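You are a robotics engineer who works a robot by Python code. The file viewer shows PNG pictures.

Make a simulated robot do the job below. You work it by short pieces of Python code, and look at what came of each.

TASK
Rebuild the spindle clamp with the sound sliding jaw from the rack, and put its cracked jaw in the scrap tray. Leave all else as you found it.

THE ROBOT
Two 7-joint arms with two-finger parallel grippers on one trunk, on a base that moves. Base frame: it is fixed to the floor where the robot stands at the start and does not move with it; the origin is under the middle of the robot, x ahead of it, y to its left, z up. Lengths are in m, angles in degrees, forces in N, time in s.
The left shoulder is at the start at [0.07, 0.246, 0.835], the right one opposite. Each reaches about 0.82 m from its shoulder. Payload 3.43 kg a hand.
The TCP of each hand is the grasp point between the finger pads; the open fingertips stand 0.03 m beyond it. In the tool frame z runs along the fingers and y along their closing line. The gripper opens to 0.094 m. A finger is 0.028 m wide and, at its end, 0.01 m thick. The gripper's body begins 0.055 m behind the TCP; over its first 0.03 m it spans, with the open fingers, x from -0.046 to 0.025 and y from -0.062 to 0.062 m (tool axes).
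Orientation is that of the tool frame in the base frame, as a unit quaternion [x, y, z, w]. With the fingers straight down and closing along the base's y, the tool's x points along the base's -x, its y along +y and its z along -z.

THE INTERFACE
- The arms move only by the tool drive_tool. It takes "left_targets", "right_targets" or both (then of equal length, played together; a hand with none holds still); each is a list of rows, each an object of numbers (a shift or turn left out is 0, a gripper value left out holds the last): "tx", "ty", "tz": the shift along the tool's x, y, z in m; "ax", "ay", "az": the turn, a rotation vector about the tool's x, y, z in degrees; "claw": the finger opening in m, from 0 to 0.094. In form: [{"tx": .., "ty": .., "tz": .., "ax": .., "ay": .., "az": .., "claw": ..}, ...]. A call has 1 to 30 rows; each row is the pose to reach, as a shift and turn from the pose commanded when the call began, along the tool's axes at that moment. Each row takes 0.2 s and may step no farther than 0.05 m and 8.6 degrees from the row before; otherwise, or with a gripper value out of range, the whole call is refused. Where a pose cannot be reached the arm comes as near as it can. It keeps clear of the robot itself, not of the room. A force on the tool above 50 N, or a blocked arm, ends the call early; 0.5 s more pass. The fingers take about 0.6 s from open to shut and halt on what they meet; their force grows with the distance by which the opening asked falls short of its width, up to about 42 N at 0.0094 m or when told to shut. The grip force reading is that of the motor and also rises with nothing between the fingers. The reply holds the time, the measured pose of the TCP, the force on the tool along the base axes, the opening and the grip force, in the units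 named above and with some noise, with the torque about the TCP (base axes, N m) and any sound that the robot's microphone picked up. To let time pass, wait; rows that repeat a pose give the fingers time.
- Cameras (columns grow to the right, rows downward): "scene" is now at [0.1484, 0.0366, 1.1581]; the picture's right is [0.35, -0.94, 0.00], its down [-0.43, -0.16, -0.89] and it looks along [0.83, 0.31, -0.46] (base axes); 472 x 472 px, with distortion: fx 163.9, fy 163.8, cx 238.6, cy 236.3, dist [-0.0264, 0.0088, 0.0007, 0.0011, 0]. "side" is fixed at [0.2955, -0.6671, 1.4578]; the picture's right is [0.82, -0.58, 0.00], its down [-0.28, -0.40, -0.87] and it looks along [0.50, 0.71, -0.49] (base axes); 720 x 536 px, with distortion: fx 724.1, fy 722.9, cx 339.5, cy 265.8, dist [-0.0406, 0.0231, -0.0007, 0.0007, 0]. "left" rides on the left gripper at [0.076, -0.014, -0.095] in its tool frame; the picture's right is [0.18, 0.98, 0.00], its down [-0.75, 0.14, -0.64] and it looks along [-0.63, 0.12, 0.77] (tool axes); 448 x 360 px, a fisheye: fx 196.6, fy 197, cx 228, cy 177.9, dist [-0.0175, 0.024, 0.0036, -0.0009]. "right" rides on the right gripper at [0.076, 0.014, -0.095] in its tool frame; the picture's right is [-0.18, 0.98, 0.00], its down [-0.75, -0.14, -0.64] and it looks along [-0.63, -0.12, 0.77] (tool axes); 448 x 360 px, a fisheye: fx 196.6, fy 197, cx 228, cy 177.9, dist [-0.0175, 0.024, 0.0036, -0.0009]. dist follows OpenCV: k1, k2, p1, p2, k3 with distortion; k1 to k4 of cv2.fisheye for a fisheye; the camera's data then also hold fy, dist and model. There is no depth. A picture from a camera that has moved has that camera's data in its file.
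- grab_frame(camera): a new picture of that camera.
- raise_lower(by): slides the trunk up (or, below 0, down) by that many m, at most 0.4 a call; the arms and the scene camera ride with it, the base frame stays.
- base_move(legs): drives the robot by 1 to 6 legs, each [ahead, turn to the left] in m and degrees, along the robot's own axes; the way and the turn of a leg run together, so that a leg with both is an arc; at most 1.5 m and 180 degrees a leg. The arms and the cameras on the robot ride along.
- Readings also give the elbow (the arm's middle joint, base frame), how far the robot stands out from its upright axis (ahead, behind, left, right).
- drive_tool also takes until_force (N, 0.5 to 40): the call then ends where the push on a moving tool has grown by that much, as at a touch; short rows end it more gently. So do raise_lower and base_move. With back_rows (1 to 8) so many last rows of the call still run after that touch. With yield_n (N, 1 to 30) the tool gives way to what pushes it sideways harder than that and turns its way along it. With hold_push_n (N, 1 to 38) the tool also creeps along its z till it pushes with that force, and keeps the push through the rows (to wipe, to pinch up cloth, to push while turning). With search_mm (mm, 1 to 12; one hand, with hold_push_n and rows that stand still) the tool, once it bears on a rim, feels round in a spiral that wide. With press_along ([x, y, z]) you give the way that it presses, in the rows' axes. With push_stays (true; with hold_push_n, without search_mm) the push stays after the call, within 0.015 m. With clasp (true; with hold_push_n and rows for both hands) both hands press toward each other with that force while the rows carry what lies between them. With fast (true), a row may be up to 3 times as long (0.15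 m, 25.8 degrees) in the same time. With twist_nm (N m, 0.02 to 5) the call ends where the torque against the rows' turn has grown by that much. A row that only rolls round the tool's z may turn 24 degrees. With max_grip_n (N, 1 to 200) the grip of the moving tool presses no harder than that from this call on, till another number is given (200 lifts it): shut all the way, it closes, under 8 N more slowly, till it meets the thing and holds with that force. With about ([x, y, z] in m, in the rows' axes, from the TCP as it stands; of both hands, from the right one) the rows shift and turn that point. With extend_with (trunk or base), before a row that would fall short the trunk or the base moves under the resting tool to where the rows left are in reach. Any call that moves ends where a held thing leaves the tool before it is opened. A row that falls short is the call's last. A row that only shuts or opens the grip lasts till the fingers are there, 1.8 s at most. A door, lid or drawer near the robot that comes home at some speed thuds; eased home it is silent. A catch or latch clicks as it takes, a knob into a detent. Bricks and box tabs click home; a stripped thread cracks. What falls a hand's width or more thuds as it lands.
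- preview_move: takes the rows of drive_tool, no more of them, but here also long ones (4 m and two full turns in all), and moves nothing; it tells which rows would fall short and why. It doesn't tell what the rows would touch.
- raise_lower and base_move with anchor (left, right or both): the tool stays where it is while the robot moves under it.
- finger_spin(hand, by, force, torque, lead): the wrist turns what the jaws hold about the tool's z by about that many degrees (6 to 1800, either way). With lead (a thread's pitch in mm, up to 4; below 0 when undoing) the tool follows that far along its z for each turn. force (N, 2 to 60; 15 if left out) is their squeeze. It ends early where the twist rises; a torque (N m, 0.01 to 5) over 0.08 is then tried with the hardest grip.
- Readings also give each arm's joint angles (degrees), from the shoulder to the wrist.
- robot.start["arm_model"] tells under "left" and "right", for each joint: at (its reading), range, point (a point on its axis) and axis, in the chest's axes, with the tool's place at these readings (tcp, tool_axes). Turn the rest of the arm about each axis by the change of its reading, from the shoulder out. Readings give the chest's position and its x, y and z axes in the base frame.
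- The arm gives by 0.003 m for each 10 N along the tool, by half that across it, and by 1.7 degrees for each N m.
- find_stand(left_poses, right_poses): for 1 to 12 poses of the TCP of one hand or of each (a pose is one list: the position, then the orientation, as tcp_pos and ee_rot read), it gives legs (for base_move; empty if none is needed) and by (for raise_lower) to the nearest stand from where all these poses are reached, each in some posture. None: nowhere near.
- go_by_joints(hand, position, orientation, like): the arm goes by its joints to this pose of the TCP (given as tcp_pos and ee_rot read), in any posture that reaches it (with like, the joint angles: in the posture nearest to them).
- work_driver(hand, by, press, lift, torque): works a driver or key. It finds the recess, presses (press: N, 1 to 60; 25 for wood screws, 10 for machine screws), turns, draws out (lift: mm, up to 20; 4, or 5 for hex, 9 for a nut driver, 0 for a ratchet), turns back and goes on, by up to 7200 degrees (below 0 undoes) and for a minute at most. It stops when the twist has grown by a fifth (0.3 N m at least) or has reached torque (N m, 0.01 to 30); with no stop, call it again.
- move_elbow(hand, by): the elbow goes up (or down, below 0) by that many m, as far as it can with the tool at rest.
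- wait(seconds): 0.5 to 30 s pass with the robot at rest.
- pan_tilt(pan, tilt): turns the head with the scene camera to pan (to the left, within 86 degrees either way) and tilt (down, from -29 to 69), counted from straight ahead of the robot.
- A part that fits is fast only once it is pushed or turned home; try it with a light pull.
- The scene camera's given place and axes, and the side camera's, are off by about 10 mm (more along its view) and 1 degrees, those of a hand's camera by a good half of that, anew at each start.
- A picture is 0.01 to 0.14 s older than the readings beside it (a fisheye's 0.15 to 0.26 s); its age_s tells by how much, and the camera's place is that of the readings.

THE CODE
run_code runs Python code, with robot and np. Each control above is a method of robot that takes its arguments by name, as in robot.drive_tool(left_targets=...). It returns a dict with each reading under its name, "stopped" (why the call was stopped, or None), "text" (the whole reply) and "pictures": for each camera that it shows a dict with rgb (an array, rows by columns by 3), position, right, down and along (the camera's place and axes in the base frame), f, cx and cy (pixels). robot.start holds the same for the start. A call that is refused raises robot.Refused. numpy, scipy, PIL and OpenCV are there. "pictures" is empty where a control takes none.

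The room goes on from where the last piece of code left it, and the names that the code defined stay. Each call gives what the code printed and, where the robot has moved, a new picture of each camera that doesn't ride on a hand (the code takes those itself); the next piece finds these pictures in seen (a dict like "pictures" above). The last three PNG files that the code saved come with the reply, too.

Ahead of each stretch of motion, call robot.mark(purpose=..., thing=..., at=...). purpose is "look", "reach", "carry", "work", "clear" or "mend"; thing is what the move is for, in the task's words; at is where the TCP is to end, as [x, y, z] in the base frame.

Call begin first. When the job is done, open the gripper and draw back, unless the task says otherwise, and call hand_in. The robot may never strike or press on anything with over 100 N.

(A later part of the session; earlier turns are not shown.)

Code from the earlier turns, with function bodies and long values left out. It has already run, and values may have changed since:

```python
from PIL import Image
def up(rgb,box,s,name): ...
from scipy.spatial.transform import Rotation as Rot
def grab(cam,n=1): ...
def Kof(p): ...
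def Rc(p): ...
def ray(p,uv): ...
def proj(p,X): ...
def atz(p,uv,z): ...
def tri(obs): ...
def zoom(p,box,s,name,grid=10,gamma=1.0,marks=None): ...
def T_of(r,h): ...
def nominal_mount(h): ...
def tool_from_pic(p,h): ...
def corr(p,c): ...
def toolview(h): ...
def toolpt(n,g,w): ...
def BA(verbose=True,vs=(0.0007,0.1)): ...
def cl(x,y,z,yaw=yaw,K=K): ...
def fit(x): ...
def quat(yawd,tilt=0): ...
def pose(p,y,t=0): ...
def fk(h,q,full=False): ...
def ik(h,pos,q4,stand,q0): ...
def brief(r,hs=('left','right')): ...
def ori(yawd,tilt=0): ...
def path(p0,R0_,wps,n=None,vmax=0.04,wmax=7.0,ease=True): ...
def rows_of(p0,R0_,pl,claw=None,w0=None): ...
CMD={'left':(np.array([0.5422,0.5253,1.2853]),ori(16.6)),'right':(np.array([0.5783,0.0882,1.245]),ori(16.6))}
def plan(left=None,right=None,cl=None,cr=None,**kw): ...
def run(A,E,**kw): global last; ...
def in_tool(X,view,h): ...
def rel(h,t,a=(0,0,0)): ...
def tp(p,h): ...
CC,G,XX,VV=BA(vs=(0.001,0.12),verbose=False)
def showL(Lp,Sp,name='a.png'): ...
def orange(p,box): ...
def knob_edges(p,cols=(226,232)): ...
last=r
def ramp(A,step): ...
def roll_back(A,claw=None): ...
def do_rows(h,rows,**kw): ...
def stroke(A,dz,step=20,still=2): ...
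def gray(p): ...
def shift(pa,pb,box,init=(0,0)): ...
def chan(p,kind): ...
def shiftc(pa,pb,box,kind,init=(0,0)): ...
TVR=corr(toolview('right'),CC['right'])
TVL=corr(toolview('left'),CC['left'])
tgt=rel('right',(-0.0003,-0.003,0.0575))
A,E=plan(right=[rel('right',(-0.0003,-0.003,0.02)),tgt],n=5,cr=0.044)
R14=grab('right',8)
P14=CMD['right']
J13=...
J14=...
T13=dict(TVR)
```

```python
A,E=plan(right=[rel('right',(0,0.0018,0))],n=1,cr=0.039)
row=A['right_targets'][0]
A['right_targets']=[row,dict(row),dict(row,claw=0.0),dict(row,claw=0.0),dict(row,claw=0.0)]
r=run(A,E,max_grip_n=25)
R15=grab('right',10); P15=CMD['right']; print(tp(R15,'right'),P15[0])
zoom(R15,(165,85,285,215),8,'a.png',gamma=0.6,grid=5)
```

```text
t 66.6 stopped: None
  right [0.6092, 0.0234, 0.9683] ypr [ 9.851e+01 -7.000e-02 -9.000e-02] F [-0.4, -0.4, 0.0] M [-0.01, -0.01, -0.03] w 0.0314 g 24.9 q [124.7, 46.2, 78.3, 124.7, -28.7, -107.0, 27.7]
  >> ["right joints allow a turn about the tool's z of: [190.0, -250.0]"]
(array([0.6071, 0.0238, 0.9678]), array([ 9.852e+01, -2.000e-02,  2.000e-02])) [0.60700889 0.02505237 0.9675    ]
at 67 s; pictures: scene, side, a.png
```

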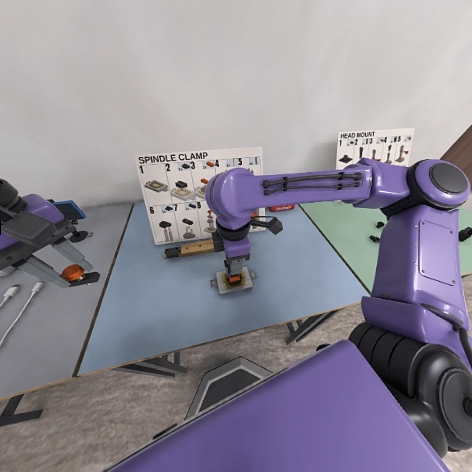

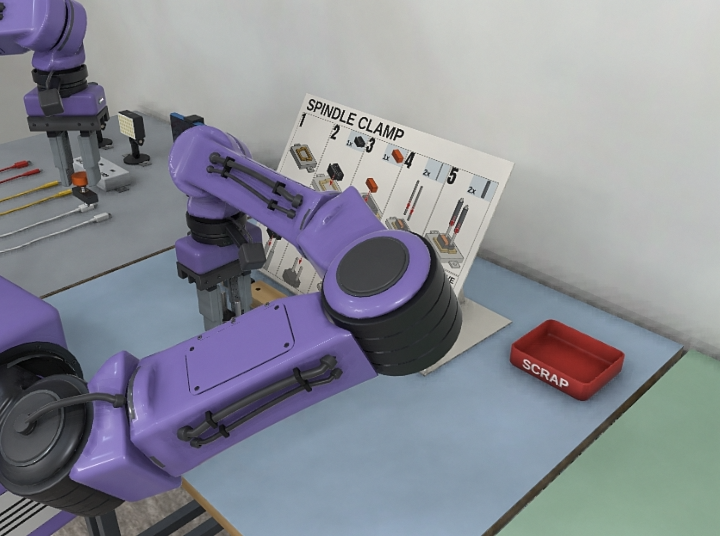

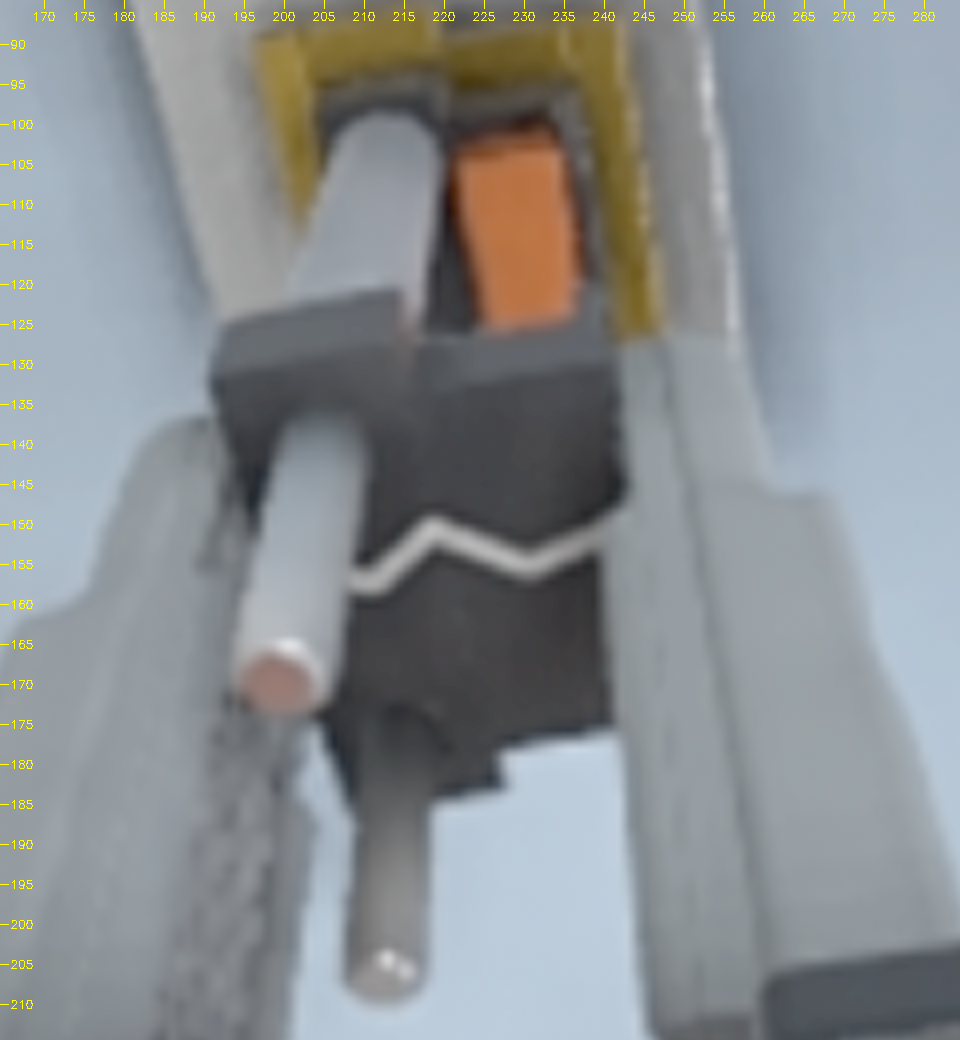

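```python
robot.mark(purpose='carry',thing='cracked jaw',at=[float(P15[0][0]),float(P15[0][1]),float(P15[0][2]+0.038)])
A,E=plan(right=[rel('right',(0,0,-0.038))],n=8,ease=False)
r=run(A,E,until_force=6)
R16=grab('right',10); P16=CMD['right']; print(tp(R16,'right'),P16[0])
zoom(R16,(165,60,285,200),8,'a.png',gamma=0.6,grid=5)
```

```text
t 68.7 stopped: None
  right [0.6088, 0.0248, 1.0068] ypr [ 9.851e+01 -7.000e-02 -9.000e-02] F [0.5, -1.2, 0.1] M [0.0, 0.03, 0.02] w 0.0314 g 24.8 q [128.6, 45.2, 80.1, 121.3, -21.4, -111.9, 28.7]
  >> ["right joints allow a turn about the tool's z of: [180.0, -250.0]"]
(array([0.6071, 0.025 , 1.0058]), array([ 9.859e+01,  4.000e-02, -1.400e-01])) [0.60700889 0.02505237 1.0055    ]
at 69 s; pictures: scene, side, a.png
```

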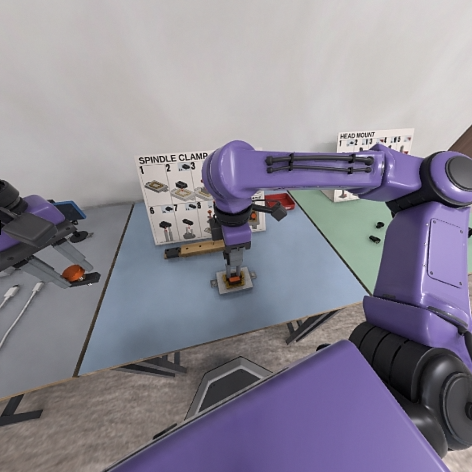

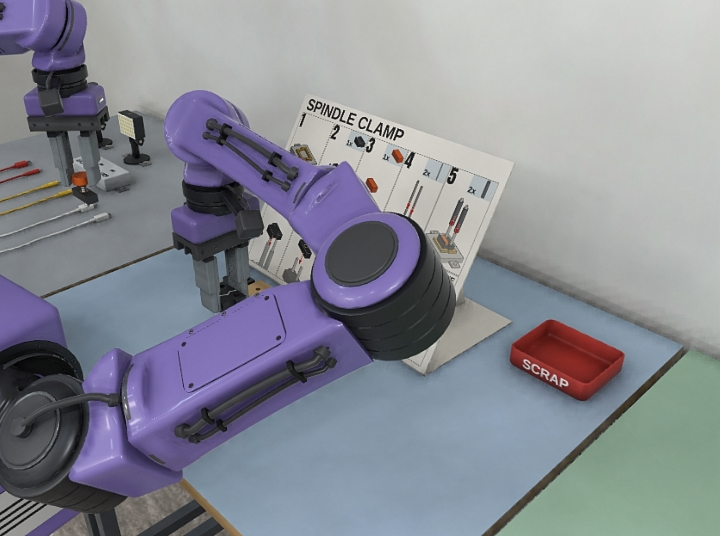

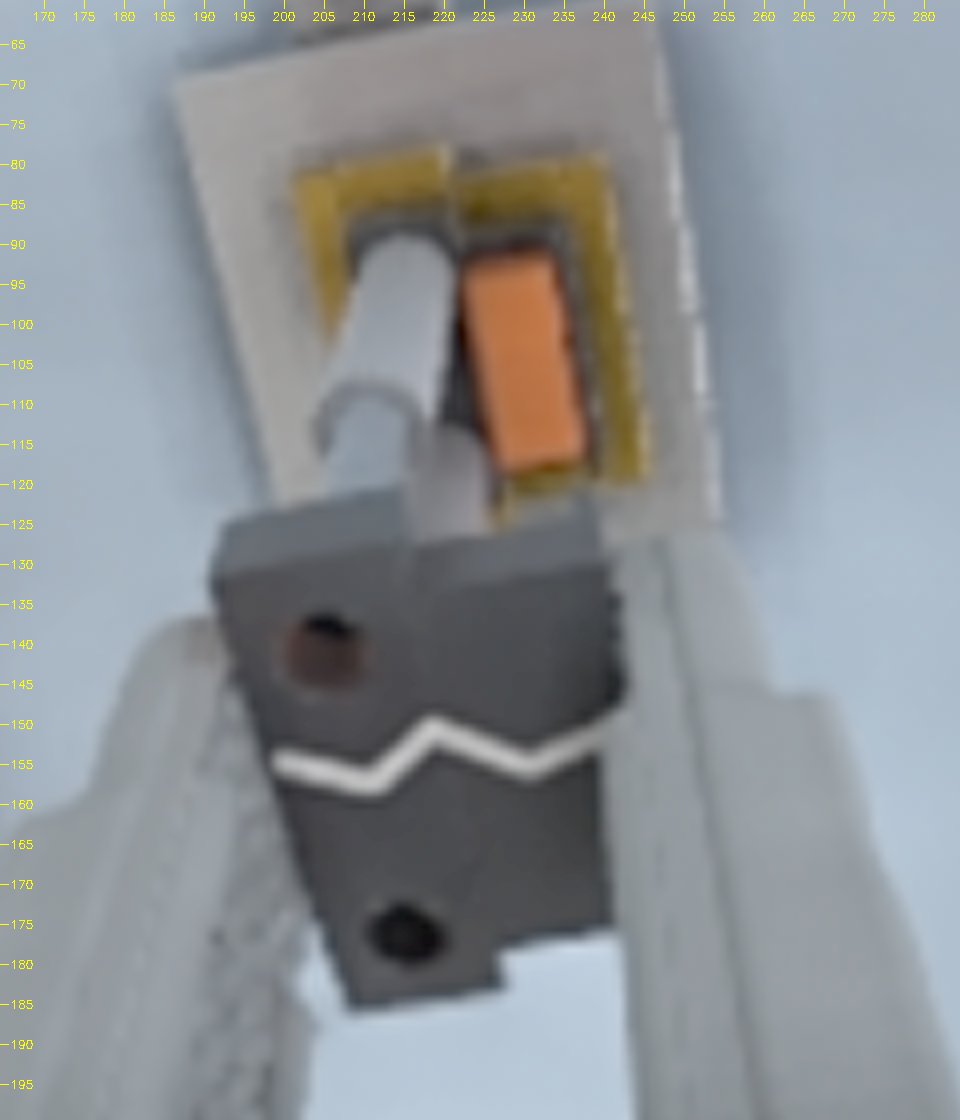

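```python
rim={'FL':[('S0',(511.5,344.5)),('R2',(111.7,101)),('C1',(267.5,205.5))],'BL':[('S0',(549.5,319)),('R2',(85,112.5))],'BR':[('S0',(624,353.5)),('R2',(68,70.5)),('C1',(286.5,193))],'FR':[('S0',(585.5,383.5)),('R2',(96,55.5)),('C1',(294.5,202.7))]}
TR={}
for n,o in rim.items():
    TR[n],e=tri([(VV[v],uv) for v,uv in o]); print(n,TR[n].round(4),e)
TC=np.mean(list(TR.values()),0); print(TC)
def ori2(yawd,tilt,az=8.4): # lean the fingers forward (along az) by tilt
    ax=np.array([np.sin(np.radians(az)),-np.cos(np.radians(az)),0]); return Rot.from_rotvec(ax*np.radians(tilt))*ori(yawd)
Ot=ori2(98.4,7); print(Ot.apply([0,0,1]))
tipT=np.array([TC[0]-0.002,TC[1],0.8525+0.003+0.012])
PT=tipT-Ot.apply([0,0,0.03]); print(PT)
W=[(P16[0]+[0,0,0.022],P16[1]),((0.64,-0.03,1.035),P16[1]),((0.78,-0.195,1.01),ori2(98.4,3)),((PT[0]-0.012,PT[1],0.965),Ot),((PT[0],PT[1],0.925),Ot)]
A,E=plan(right=W)
print(len(A['right_targets']),robot.preview_move(**A)['text'])
A2,E2=plan(right=W+[(PT-[0,0,0.008],Ot)]); print(robot.preview_move(**A2)['text'])
print([a[0].round(3).tolist() for a in path(*CMD['right'],W)])
```

```text
FL [ 0.9433 -0.1546  0.8715] [0.0026, 0.0074, 0.0059]
BL [ 1.0198 -0.1509  0.8826] [0.0003, 0.0003]
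BR [ 1.0366 -0.2624  0.8792] [0.002, 0.001, 0.0029]
FR [ 0.9458 -0.2725  0.8818] [0.0011, 0.0006, 0.0011]
[ 0.98636857 -0.2100939   0.87876202]
[ 0.12056197  0.01780304 -0.99254615]
[ 0.98075172 -0.21062799  0.89727638]
16 every row is in reach
every row is in reach
[[0.607, 0.025, 1.026], [0.624, -0.005, 1.034], [0.644, -0.036, 1.035], [0.664, -0.068, 1.034], [0.684, -0.1, 1.031], [0.704, -0.131, 1.027], [0.727, -0.16, 1.022], [0.754, -0.184, 1.015], [0.789, -0.196, 1.008], [0.825, -0.201, 1.003], [0.862, -0.205, 0.998], [0.899, -0.207, 0.991], [0.935, -0.209, 0.982], [0.968, -0.211, 0.966], [0.978, -0.211, 0.94], [0.981, -0.211, 0.925]]
at 69 s; pictures: scene, side
```

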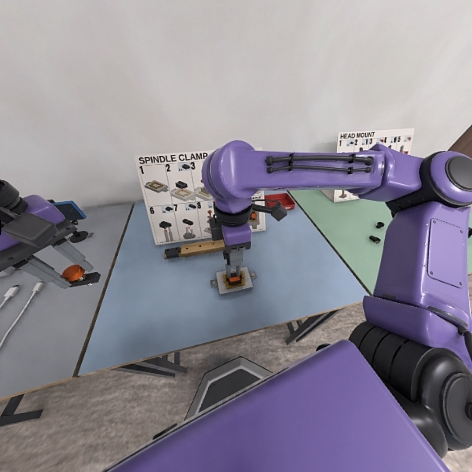

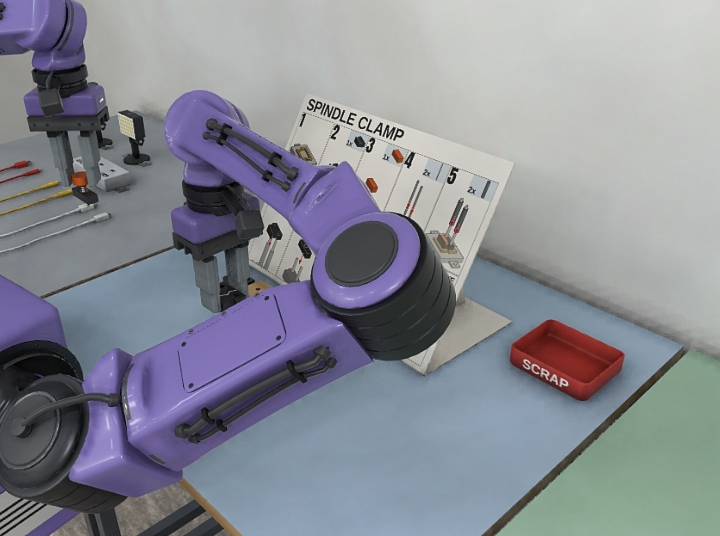

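```python
robot.mark(purpose='carry',thing='cracked jaw',at=[float(a) for a in PT])
W=[((0.64,-0.03,1.04),P16[1]),((0.78,-0.197,1.01),ori2(98.4,3)),((PT[0]-0.014,PT[1]-0.001,0.965),Ot),((PT[0]-0.002,PT[1]-0.001,0.918),Ot)]
pre=[(P16[0]+[0,0,0.009],P16[1]),(P16[0]+[0,0,0.024],P16[1])]
pl=pre+path(*pre[-1],W)
A={'right_targets':rows_of(*CMD['right'],pl)}; E={'right':pl[-1]}
r=run(A,E)
R17=grab('right',4); S17=grab('side',4)
a=zoom(R17,(120,40,330,230),4,None,gamma=0.7,grid=10); b=zoom(S17,(480,230,670,420),4,None,gamma=0.8)
Image.fromarray(np.hstack([a,b])).save('a.png')
zoom(S17,(180,260,300,415),7,'b.png',gamma=0.6)
```

```text
t 72.6 stopped: None
  right [0.9781, -0.2124, 0.9169] ypr [ 9.87e+01 -6.00e-02 -6.76e+00] F [0.3, -0.8, -0.2] M [0.01, 0.0, -0.02] w 0.0314 g 24.3 q [101.6, 43.4, 79.9, 44.9, -49.8, -106.3, -47.3]
  >> ["right joints allow a turn about the tool's z of: [230.0, -130.0]"]
at 73 s; pictures: scene, side, a.png, b.png
```

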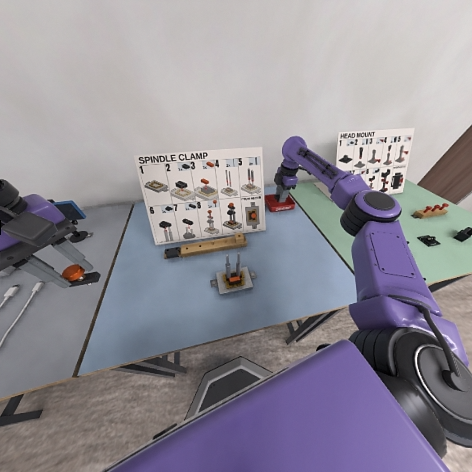

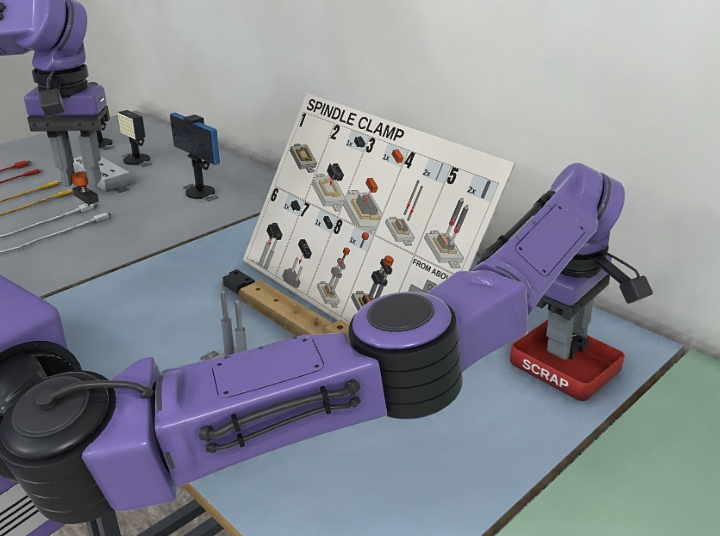

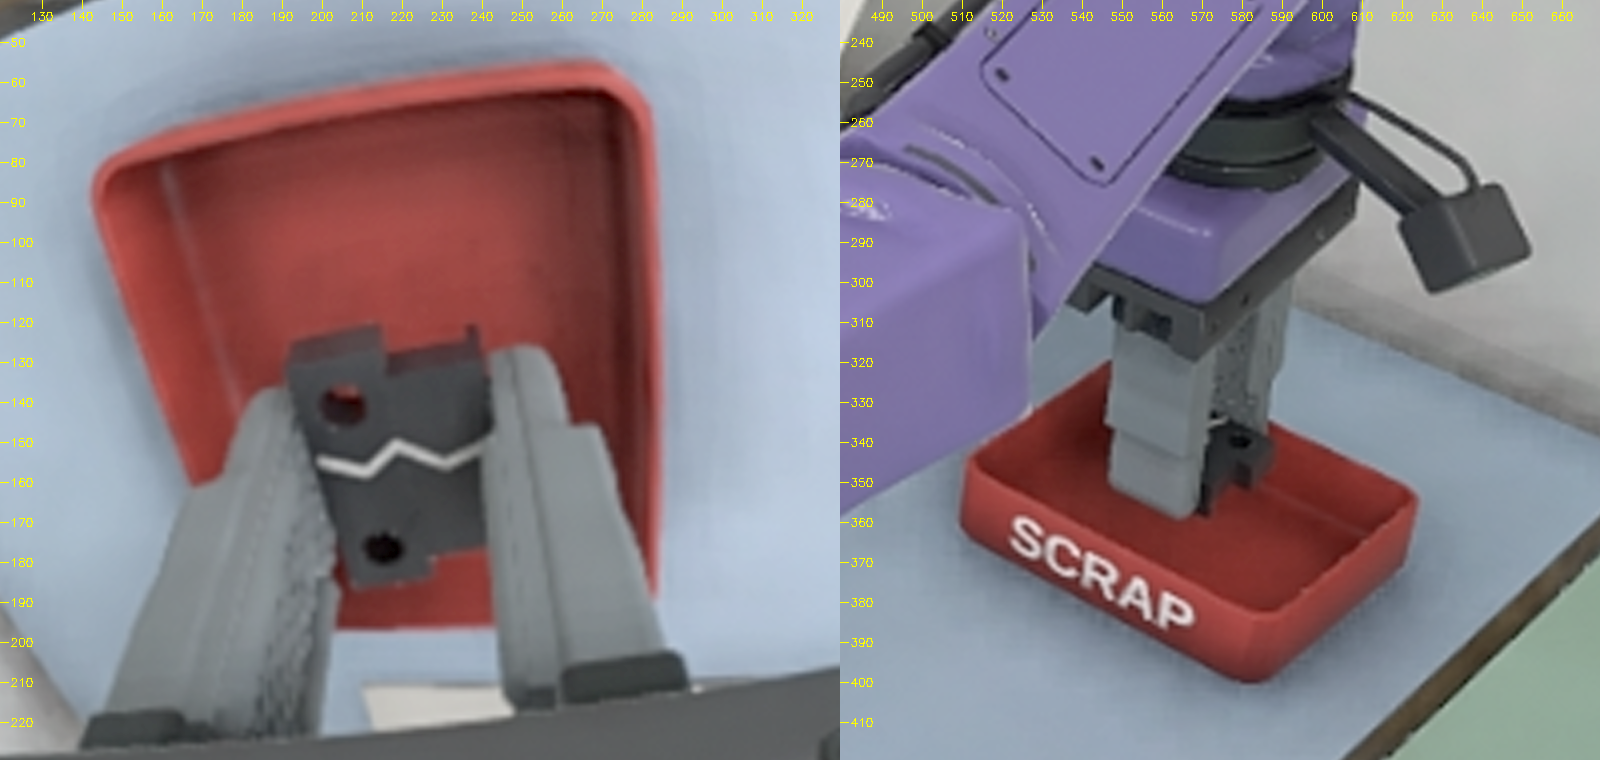

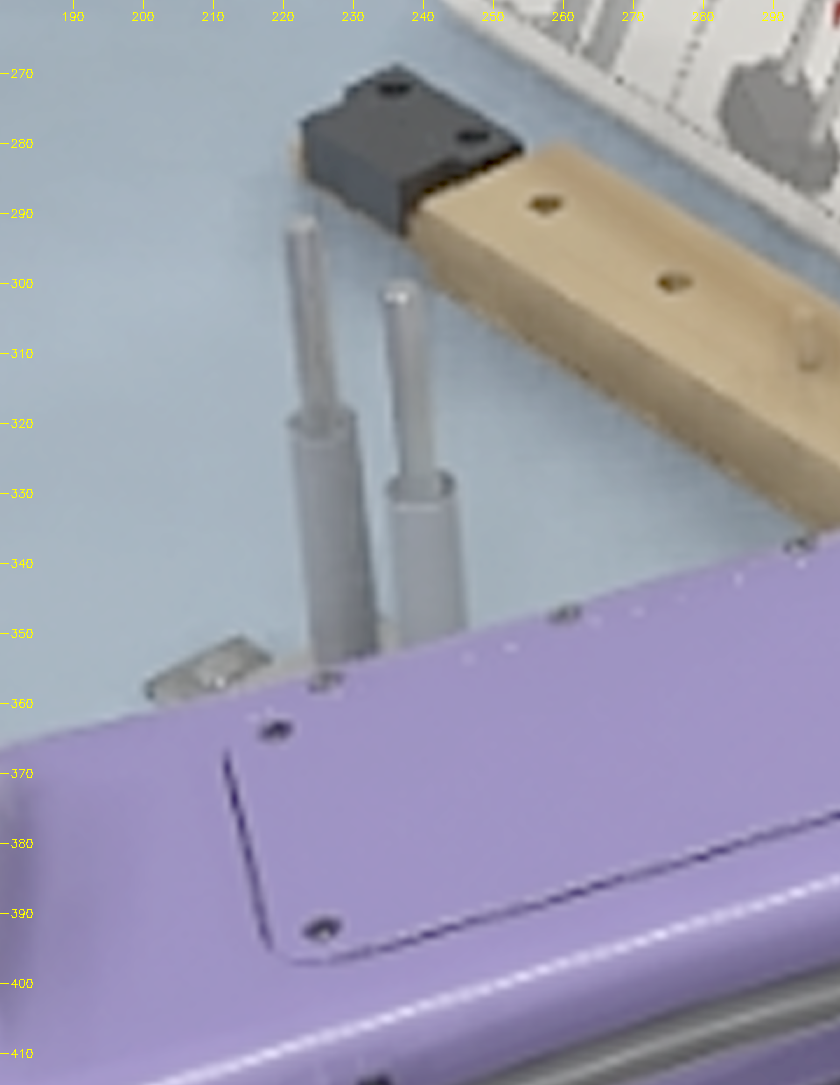

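```python
def worldview(h,P=None):
    p,R=P or CMD[h]; tv=TVR if h=='right' else TVL; q=dict(tv)
    q['position']=p+R.apply(tv['position'])
    for k in('right','down','along'): q[k]=R.apply(tv[k])
    return q
wv=worldview('right')
for uv in [(281,130),(281,180),(151,120),(220,65),(225,196)]: print(uv,atz(wv,uv,0.882).round(4))
print('tip',CMD['right'][0]+Ot.apply([0,0,.03]))
p0=CMD['right'][0]
A,E=plan(right=[(p0+[0.001,0,-0.034],Ot)],n=8,ease=False)
r=run(A,E,until_force=3)
R18=grab('right',4); S18=grab('side',4)
a=zoom(R18,(120,40,330,230),4,None,gamma=0.7,grid=10); b=zoom(S18,(480,230,670,420),4,None,gamma=0.8)
Image.fromarray(np.hstack([a,b])).save('a.png')
```

```text
(281, 130) [ 0.94   -0.2246  0.882 ]
(281, 180) [ 0.934  -0.1776  0.882 ]
(151, 120) [ 1.0387 -0.2319  0.882 ]
(220, 65) [ 0.9819 -0.27    0.882 ]
(225, 196) [ 0.9834 -0.1539  0.882 ]
tip [ 0.98236857 -0.2110939   0.88822362]
t 74.8 stopped: stopped in row 8 (right hand): the force on the tool changed by as much as was asked; the commanded pose now lies on the row's line, as far along as the tool got
  right [0.9831, -0.2127, 0.8902] ypr [ 9.861e+01 -6.000e-02 -6.750e+00] F [0.4, 0.6, 1.7] M [0.01, 0.0, 0.0] w 0.0314 g 24.6 q [96.9, 44.1, 83.5, 45.7, -54.0, -103.3, -48.2]
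  >> ["right joints allow a turn about the tool's z of: [230.0, -120.0]", "stopped in row 8 (right hand): the force on the tool changed by as much as was asked; the commanded pose now lies on the row's line, as far along as the tool got"]
at 75 s; pictures: scene, side, a.png
```

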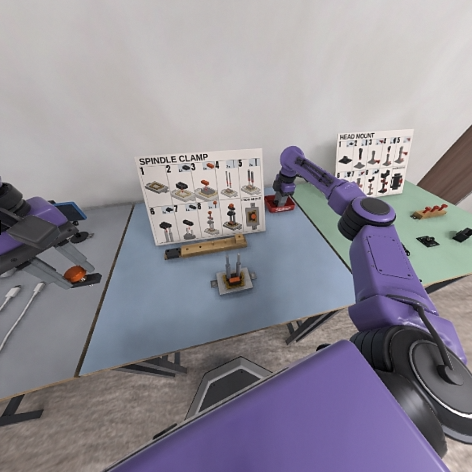

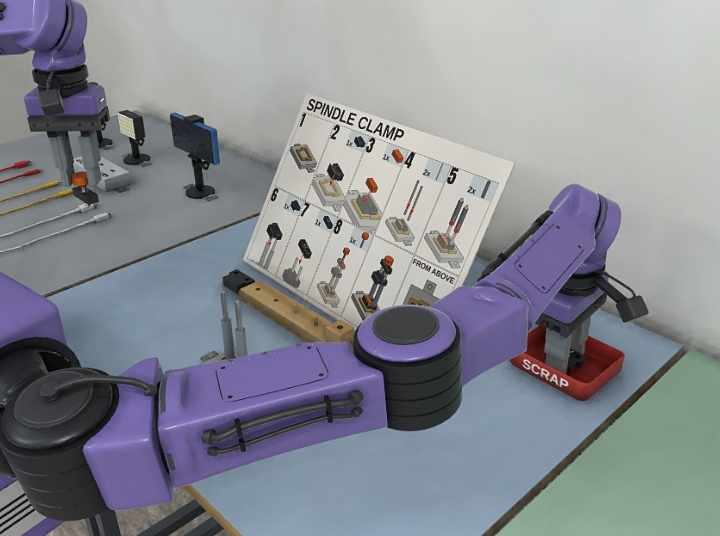

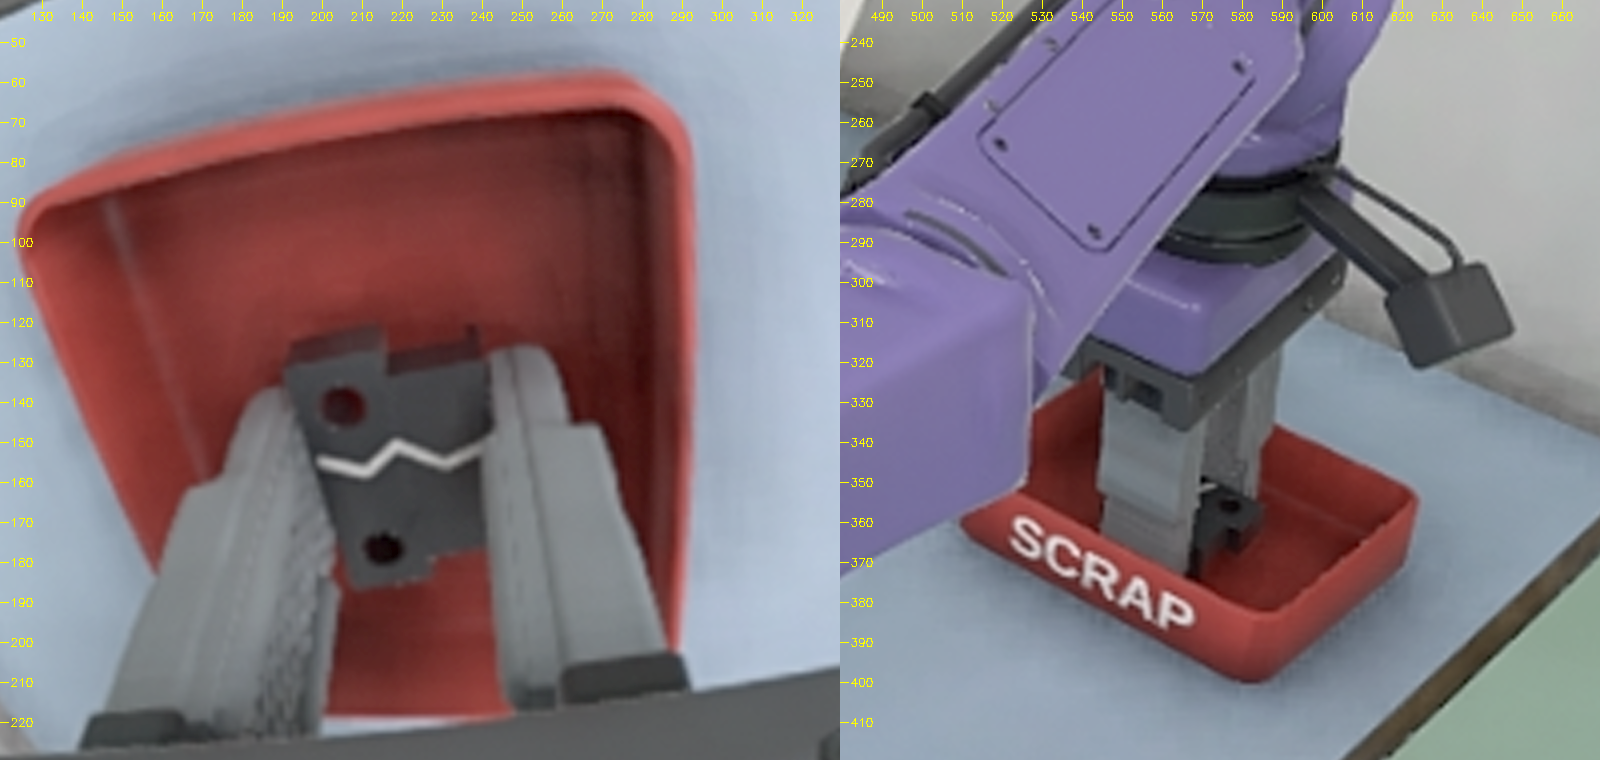

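```python
CMD['right']=(np.array([p0[0]+0.0008,p0[1],0.8905]),Ot)
NJ=np.array([0.7247,0.2274])
robot.mark(purpose='clear',thing='cracked jaw',at=[0.972,-0.212,0.96])
pc=CMD['right'][0]
pre=[CMD['right']]+[(pc-Ot.apply([0,0,d]),Ot) for d in (0.012,0.04)]
W=[((0.93,-0.21,0.985),ori2(98.4,5)),((0.785,-0.185,1.02),ori2(98.4,1)),((0.735,0.0,1.03),ori(98.3)),((0.725,0.19,0.99),ori(98.2)),((NJ[0],NJ[1],0.95),ori(98.2))]
pl=pre+path(*pre[-1],W,vmax=0.044)
A={'right_targets':rows_of(*CMD['right'],pl,0.044)}; E={'right':pl[-1]}
print(len(pl),robot.preview_move(**A)['text'],last['right_elbow'])
print([a[0].round(3).tolist() for a in pl])
```

```text
20 every row is in reach [0.6312, -0.2919, 1.064]
[[0.98, -0.212, 0.89], [0.978, -0.212, 0.902], [0.975, -0.212, 0.93], [0.963, -0.212, 0.95], [0.935, -0.21, 0.982], [0.895, -0.207, 0.998], [0.854, -0.202, 1.008], [0.813, -0.195, 1.015], [0.776, -0.176, 1.022], [0.759, -0.137, 1.025], [0.749, -0.096, 1.028], [0.742, -0.054, 1.029], [0.736, -0.011, 1.03], [0.732, 0.031, 1.029], [0.73, 0.073, 1.024], [0.727, 0.115, 1.015], [0.726, 0.156, 1.003], [0.725, 0.195, 0.987], [0.725, 0.217, 0.964], [0.725, 0.227, 0.95]]
at 75 s; pictures: scene, side
```

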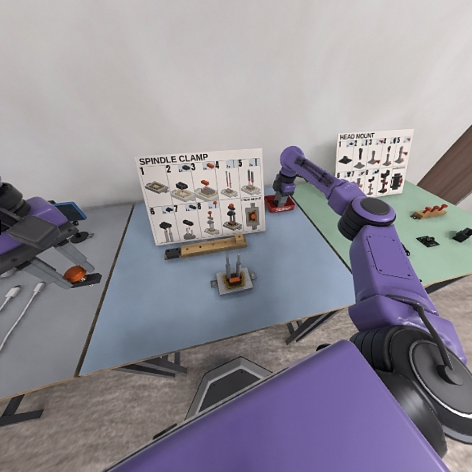

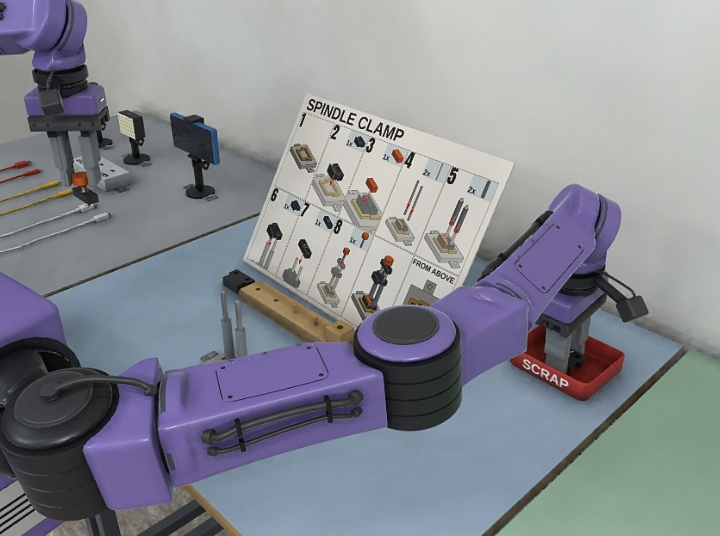

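```python
A={'right_targets':rows_of(*CMD['right'],pre,0.044)}; E={'right':pre[-1]}
r=run(A,E)
robot.mark(purpose='reach',thing='sound sliding jaw',at=[float(NJ[0]),float(NJ[1]),0.95])
pl2=pl[3:]
r=run({'right_targets':rows_of(*CMD['right'],pl2)},{'right':pl2[-1]}); print(r['right_elbow'])
R19=grab('right',10); P19=CMD['right']; print(tp(R19,'right'),P19[0])
zoom(R19,(165,60,285,190),8,'a.png',gamma=0.6,grid=5)
```

```text
t 76.2 stopped: None
  right [0.9746, -0.2127, 0.9292] ypr [98.46 -0.13 -7.  ] F [0.0, 0.4, -0.6] M [-0.04, -0.01, 0.01] w 0.0445 g 0.1 q [101.6, 44.8, 82.5, 47.3, -50.8, -108.5, -44.9]
  >> ["right joints allow a turn about the tool's z of: [230.0, -130.0]"]
t 80.1 stopped: None
  right [0.7262, 0.2249, 0.9511] ypr [ 9.835e+01 -7.000e-02 -9.000e-02] F [-0.4, 0.5, -0.9] M [-0.03, -0.01, 0.0] w 0.0445 g 0.0 q [110.4, 3.6, 78.3, 66.2, -32.7, -108.2, 13.1]
  >> ["right joints allow a turn about the tool's z of: [190.0, -220.0]"]
[0.6231, -0.0959, 1.1319]
(array([0.7249, 0.2264, 0.9514]), array([ 9.839e+01, -6.000e-02, -0.000e+00])) [0.7247 0.2274 0.95  ]
at 80 s; pictures: scene, side, a.png
```

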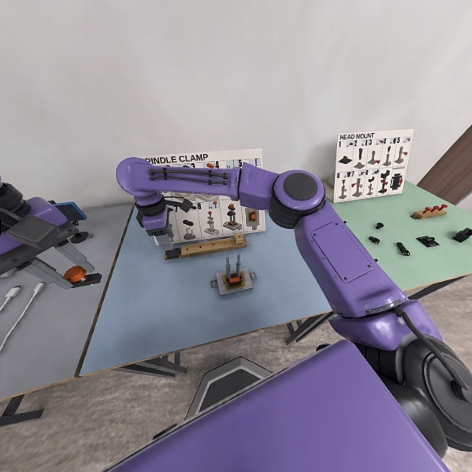

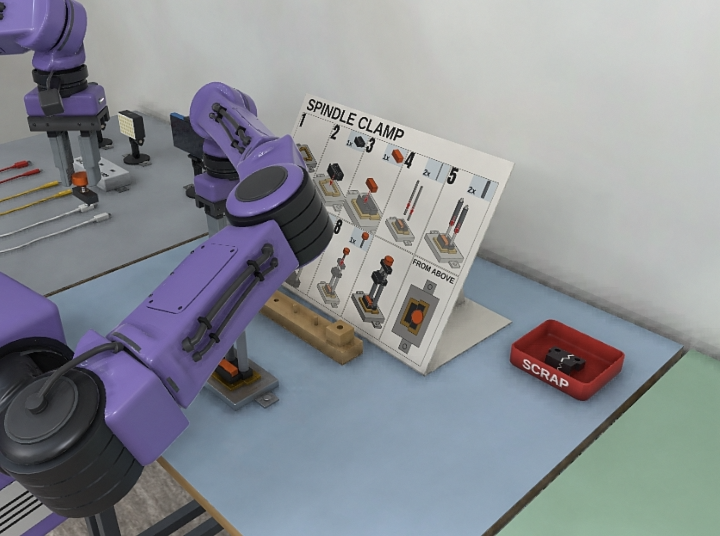

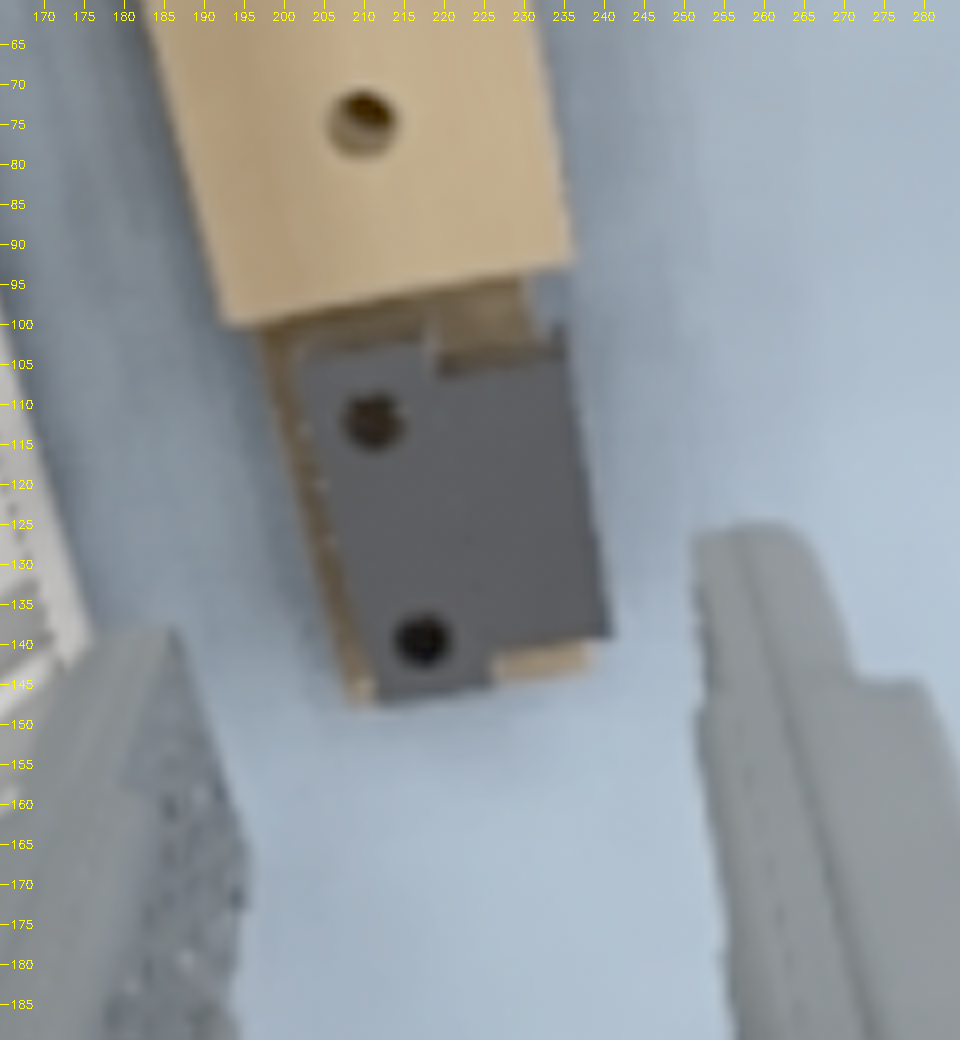

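```python
J19=dict(BR=(201.4,104.3),rFR=(217.7,102.3),FR=(235.3,103.7),FL=(241.2,139.2),rFL=(226.6,145.4),BL=(211.3,148),holeR=(211.3,112.3),holeL=(217.4,139.5))
for z in (0.0765,0.078,0.0795):
    X={n:atz(TVR,uv,z)*1000 for n,uv in J19.items()}
    print(z,{n:v[:2].round(1).tolist() for n,v in X.items()},'hole gap',np.linalg.norm(X['holeR']-X['holeL']).round(2))
J16=dict(BR=(190.8,131.5),rFR=(214.8,127.7),rFL=(228,183),BL=(208.3,186.2),holeR=(205.1,141.1),holeL=(215.3,176.2))
X={n:atz(TVR,uv,0.0187)*1000 for n,uv in J16.items()}
print({n:v[:2].round(1).tolist() for n,v in X.items()},'hole gap',np.linalg.norm(X['holeR']-X['holeL']).round(2))
zoom(R19,(195,95,250,155),16,'a.png',gamma=0.5,grid=5,marks=list(J19.values()))
zoom(R16,(185,115,250,190),13,'b.png',gamma=0.5,grid=5,marks=list(J16.values()))
```

```text
0.0765 {'BR': [21.7, -16.1], 'rFR': [20.6, -1.3], 'FR': [16.5, 14.0], 'FL': [-20.8, 13.9], 'rFL': [-25.3, -1.6], 'BL': [-25.4, -17.4], 'holeR': [12.2, -9.0], 'holeL': [-17.0, -9.3]} hole gap 29.18
0.078 {'BR': [21.3, -16.4], 'rFR': [20.2, -1.4], 'FR': [16.0, 14.0], 'FL': [-21.6, 13.8], 'rFL': [-26.1, -1.7], 'BL': [-26.3, -17.7], 'holeR': [11.7, -9.2], 'holeL': [-17.8, -9.5]} hole gap 29.44
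0.0795 {'BR': [20.8, -16.7], 'rFR': [19.7, -1.6], 'FR': [15.5, 13.9], 'FL': [-22.4, 13.8], 'rFL': [-27.0, -1.9], 'BL': [-27.1, -18.0], 'holeR': [11.1, -9.4], 'holeL': [-18.5, -9.7]} hole gap 29.7
{'BR': [22.2, -15.8], 'rFR': [21.8, -0.1], 'rFL': [-25.0, -0.0], 'BL': [-25.6, -15.7], 'holeR': [13.5, -8.4], 'holeL': [-16.7, -8.1]} hole gap 30.21
at 80 s; pictures: a.png, b.png
```

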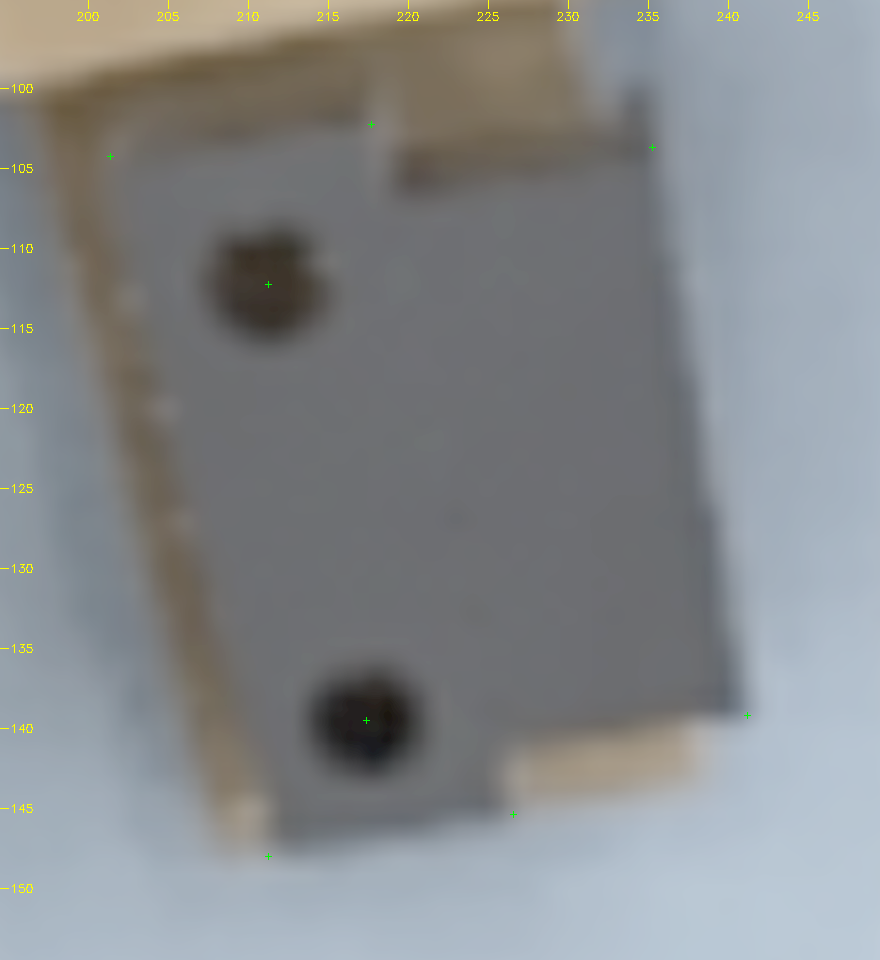

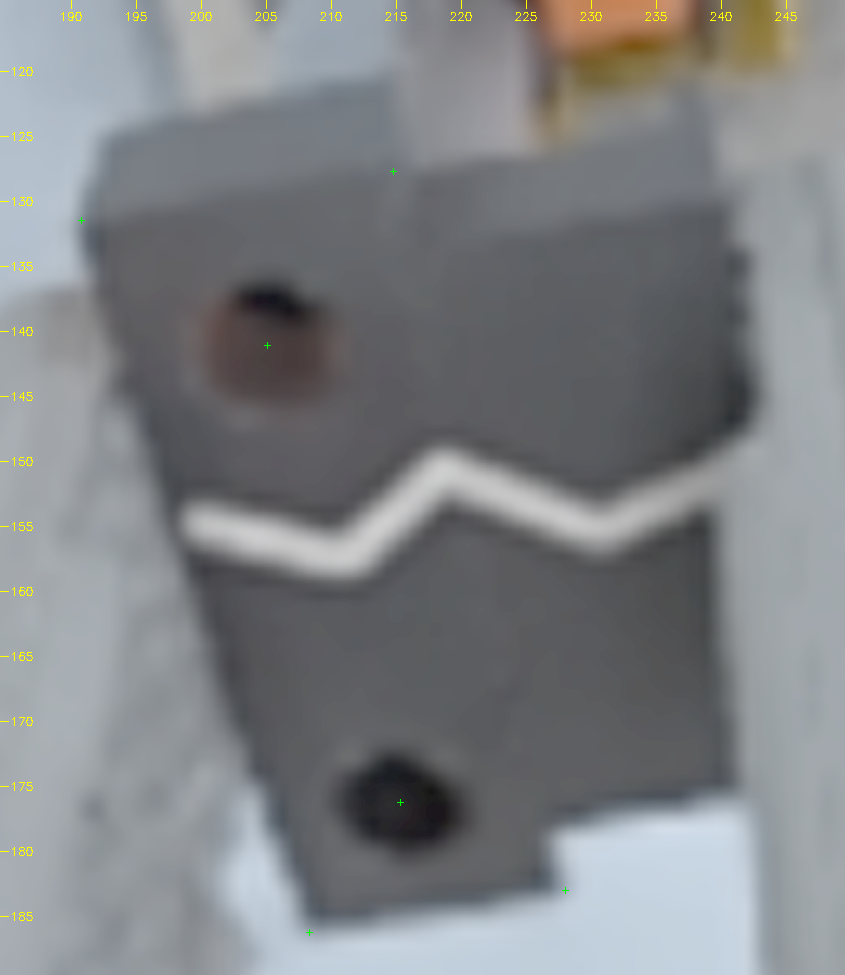

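```python
D=np.array([-0.0013,-0.001,0.0572]); tgt=rel('right',D)
robot.mark(purpose='reach',thing='sound sliding jaw',at=[float(a) for a in tgt[0]])
A,E=plan(right=[rel('right',(D[0],D[1],0.02)),tgt],n=5)
r=run(A,E)
R20=grab('right',10); P20=CMD['right']; print(tp(R20,'right'),P20[0])
zoom(R20,(175,105,265,195),11,'a.png',gamma=0.5,grid=5,marks=list(J16.values()))
```

```text
t 81.5 stopped: None
  right [0.7269, 0.2287, 0.8934] ypr [ 9.835e+01 -1.600e-01 -1.000e-02] F [-0.5, 0.0, -0.4] M [0.04, 0.01, 0.0] w 0.0445 g 0.1 q [105.2, 3.8, 76.3, 68.3, -39.8, -101.3, 11.2]
  >> ["right joints allow a turn about the tool's z of: [190.0, -210.0]"]
(array([0.7256, 0.2273, 0.8939]), array([ 9.839e+01, -1.400e-01, -7.000e-02])) [0.72550436 0.22882934 0.8928    ]
at 81 s; pictures: scene, side, a.png
```

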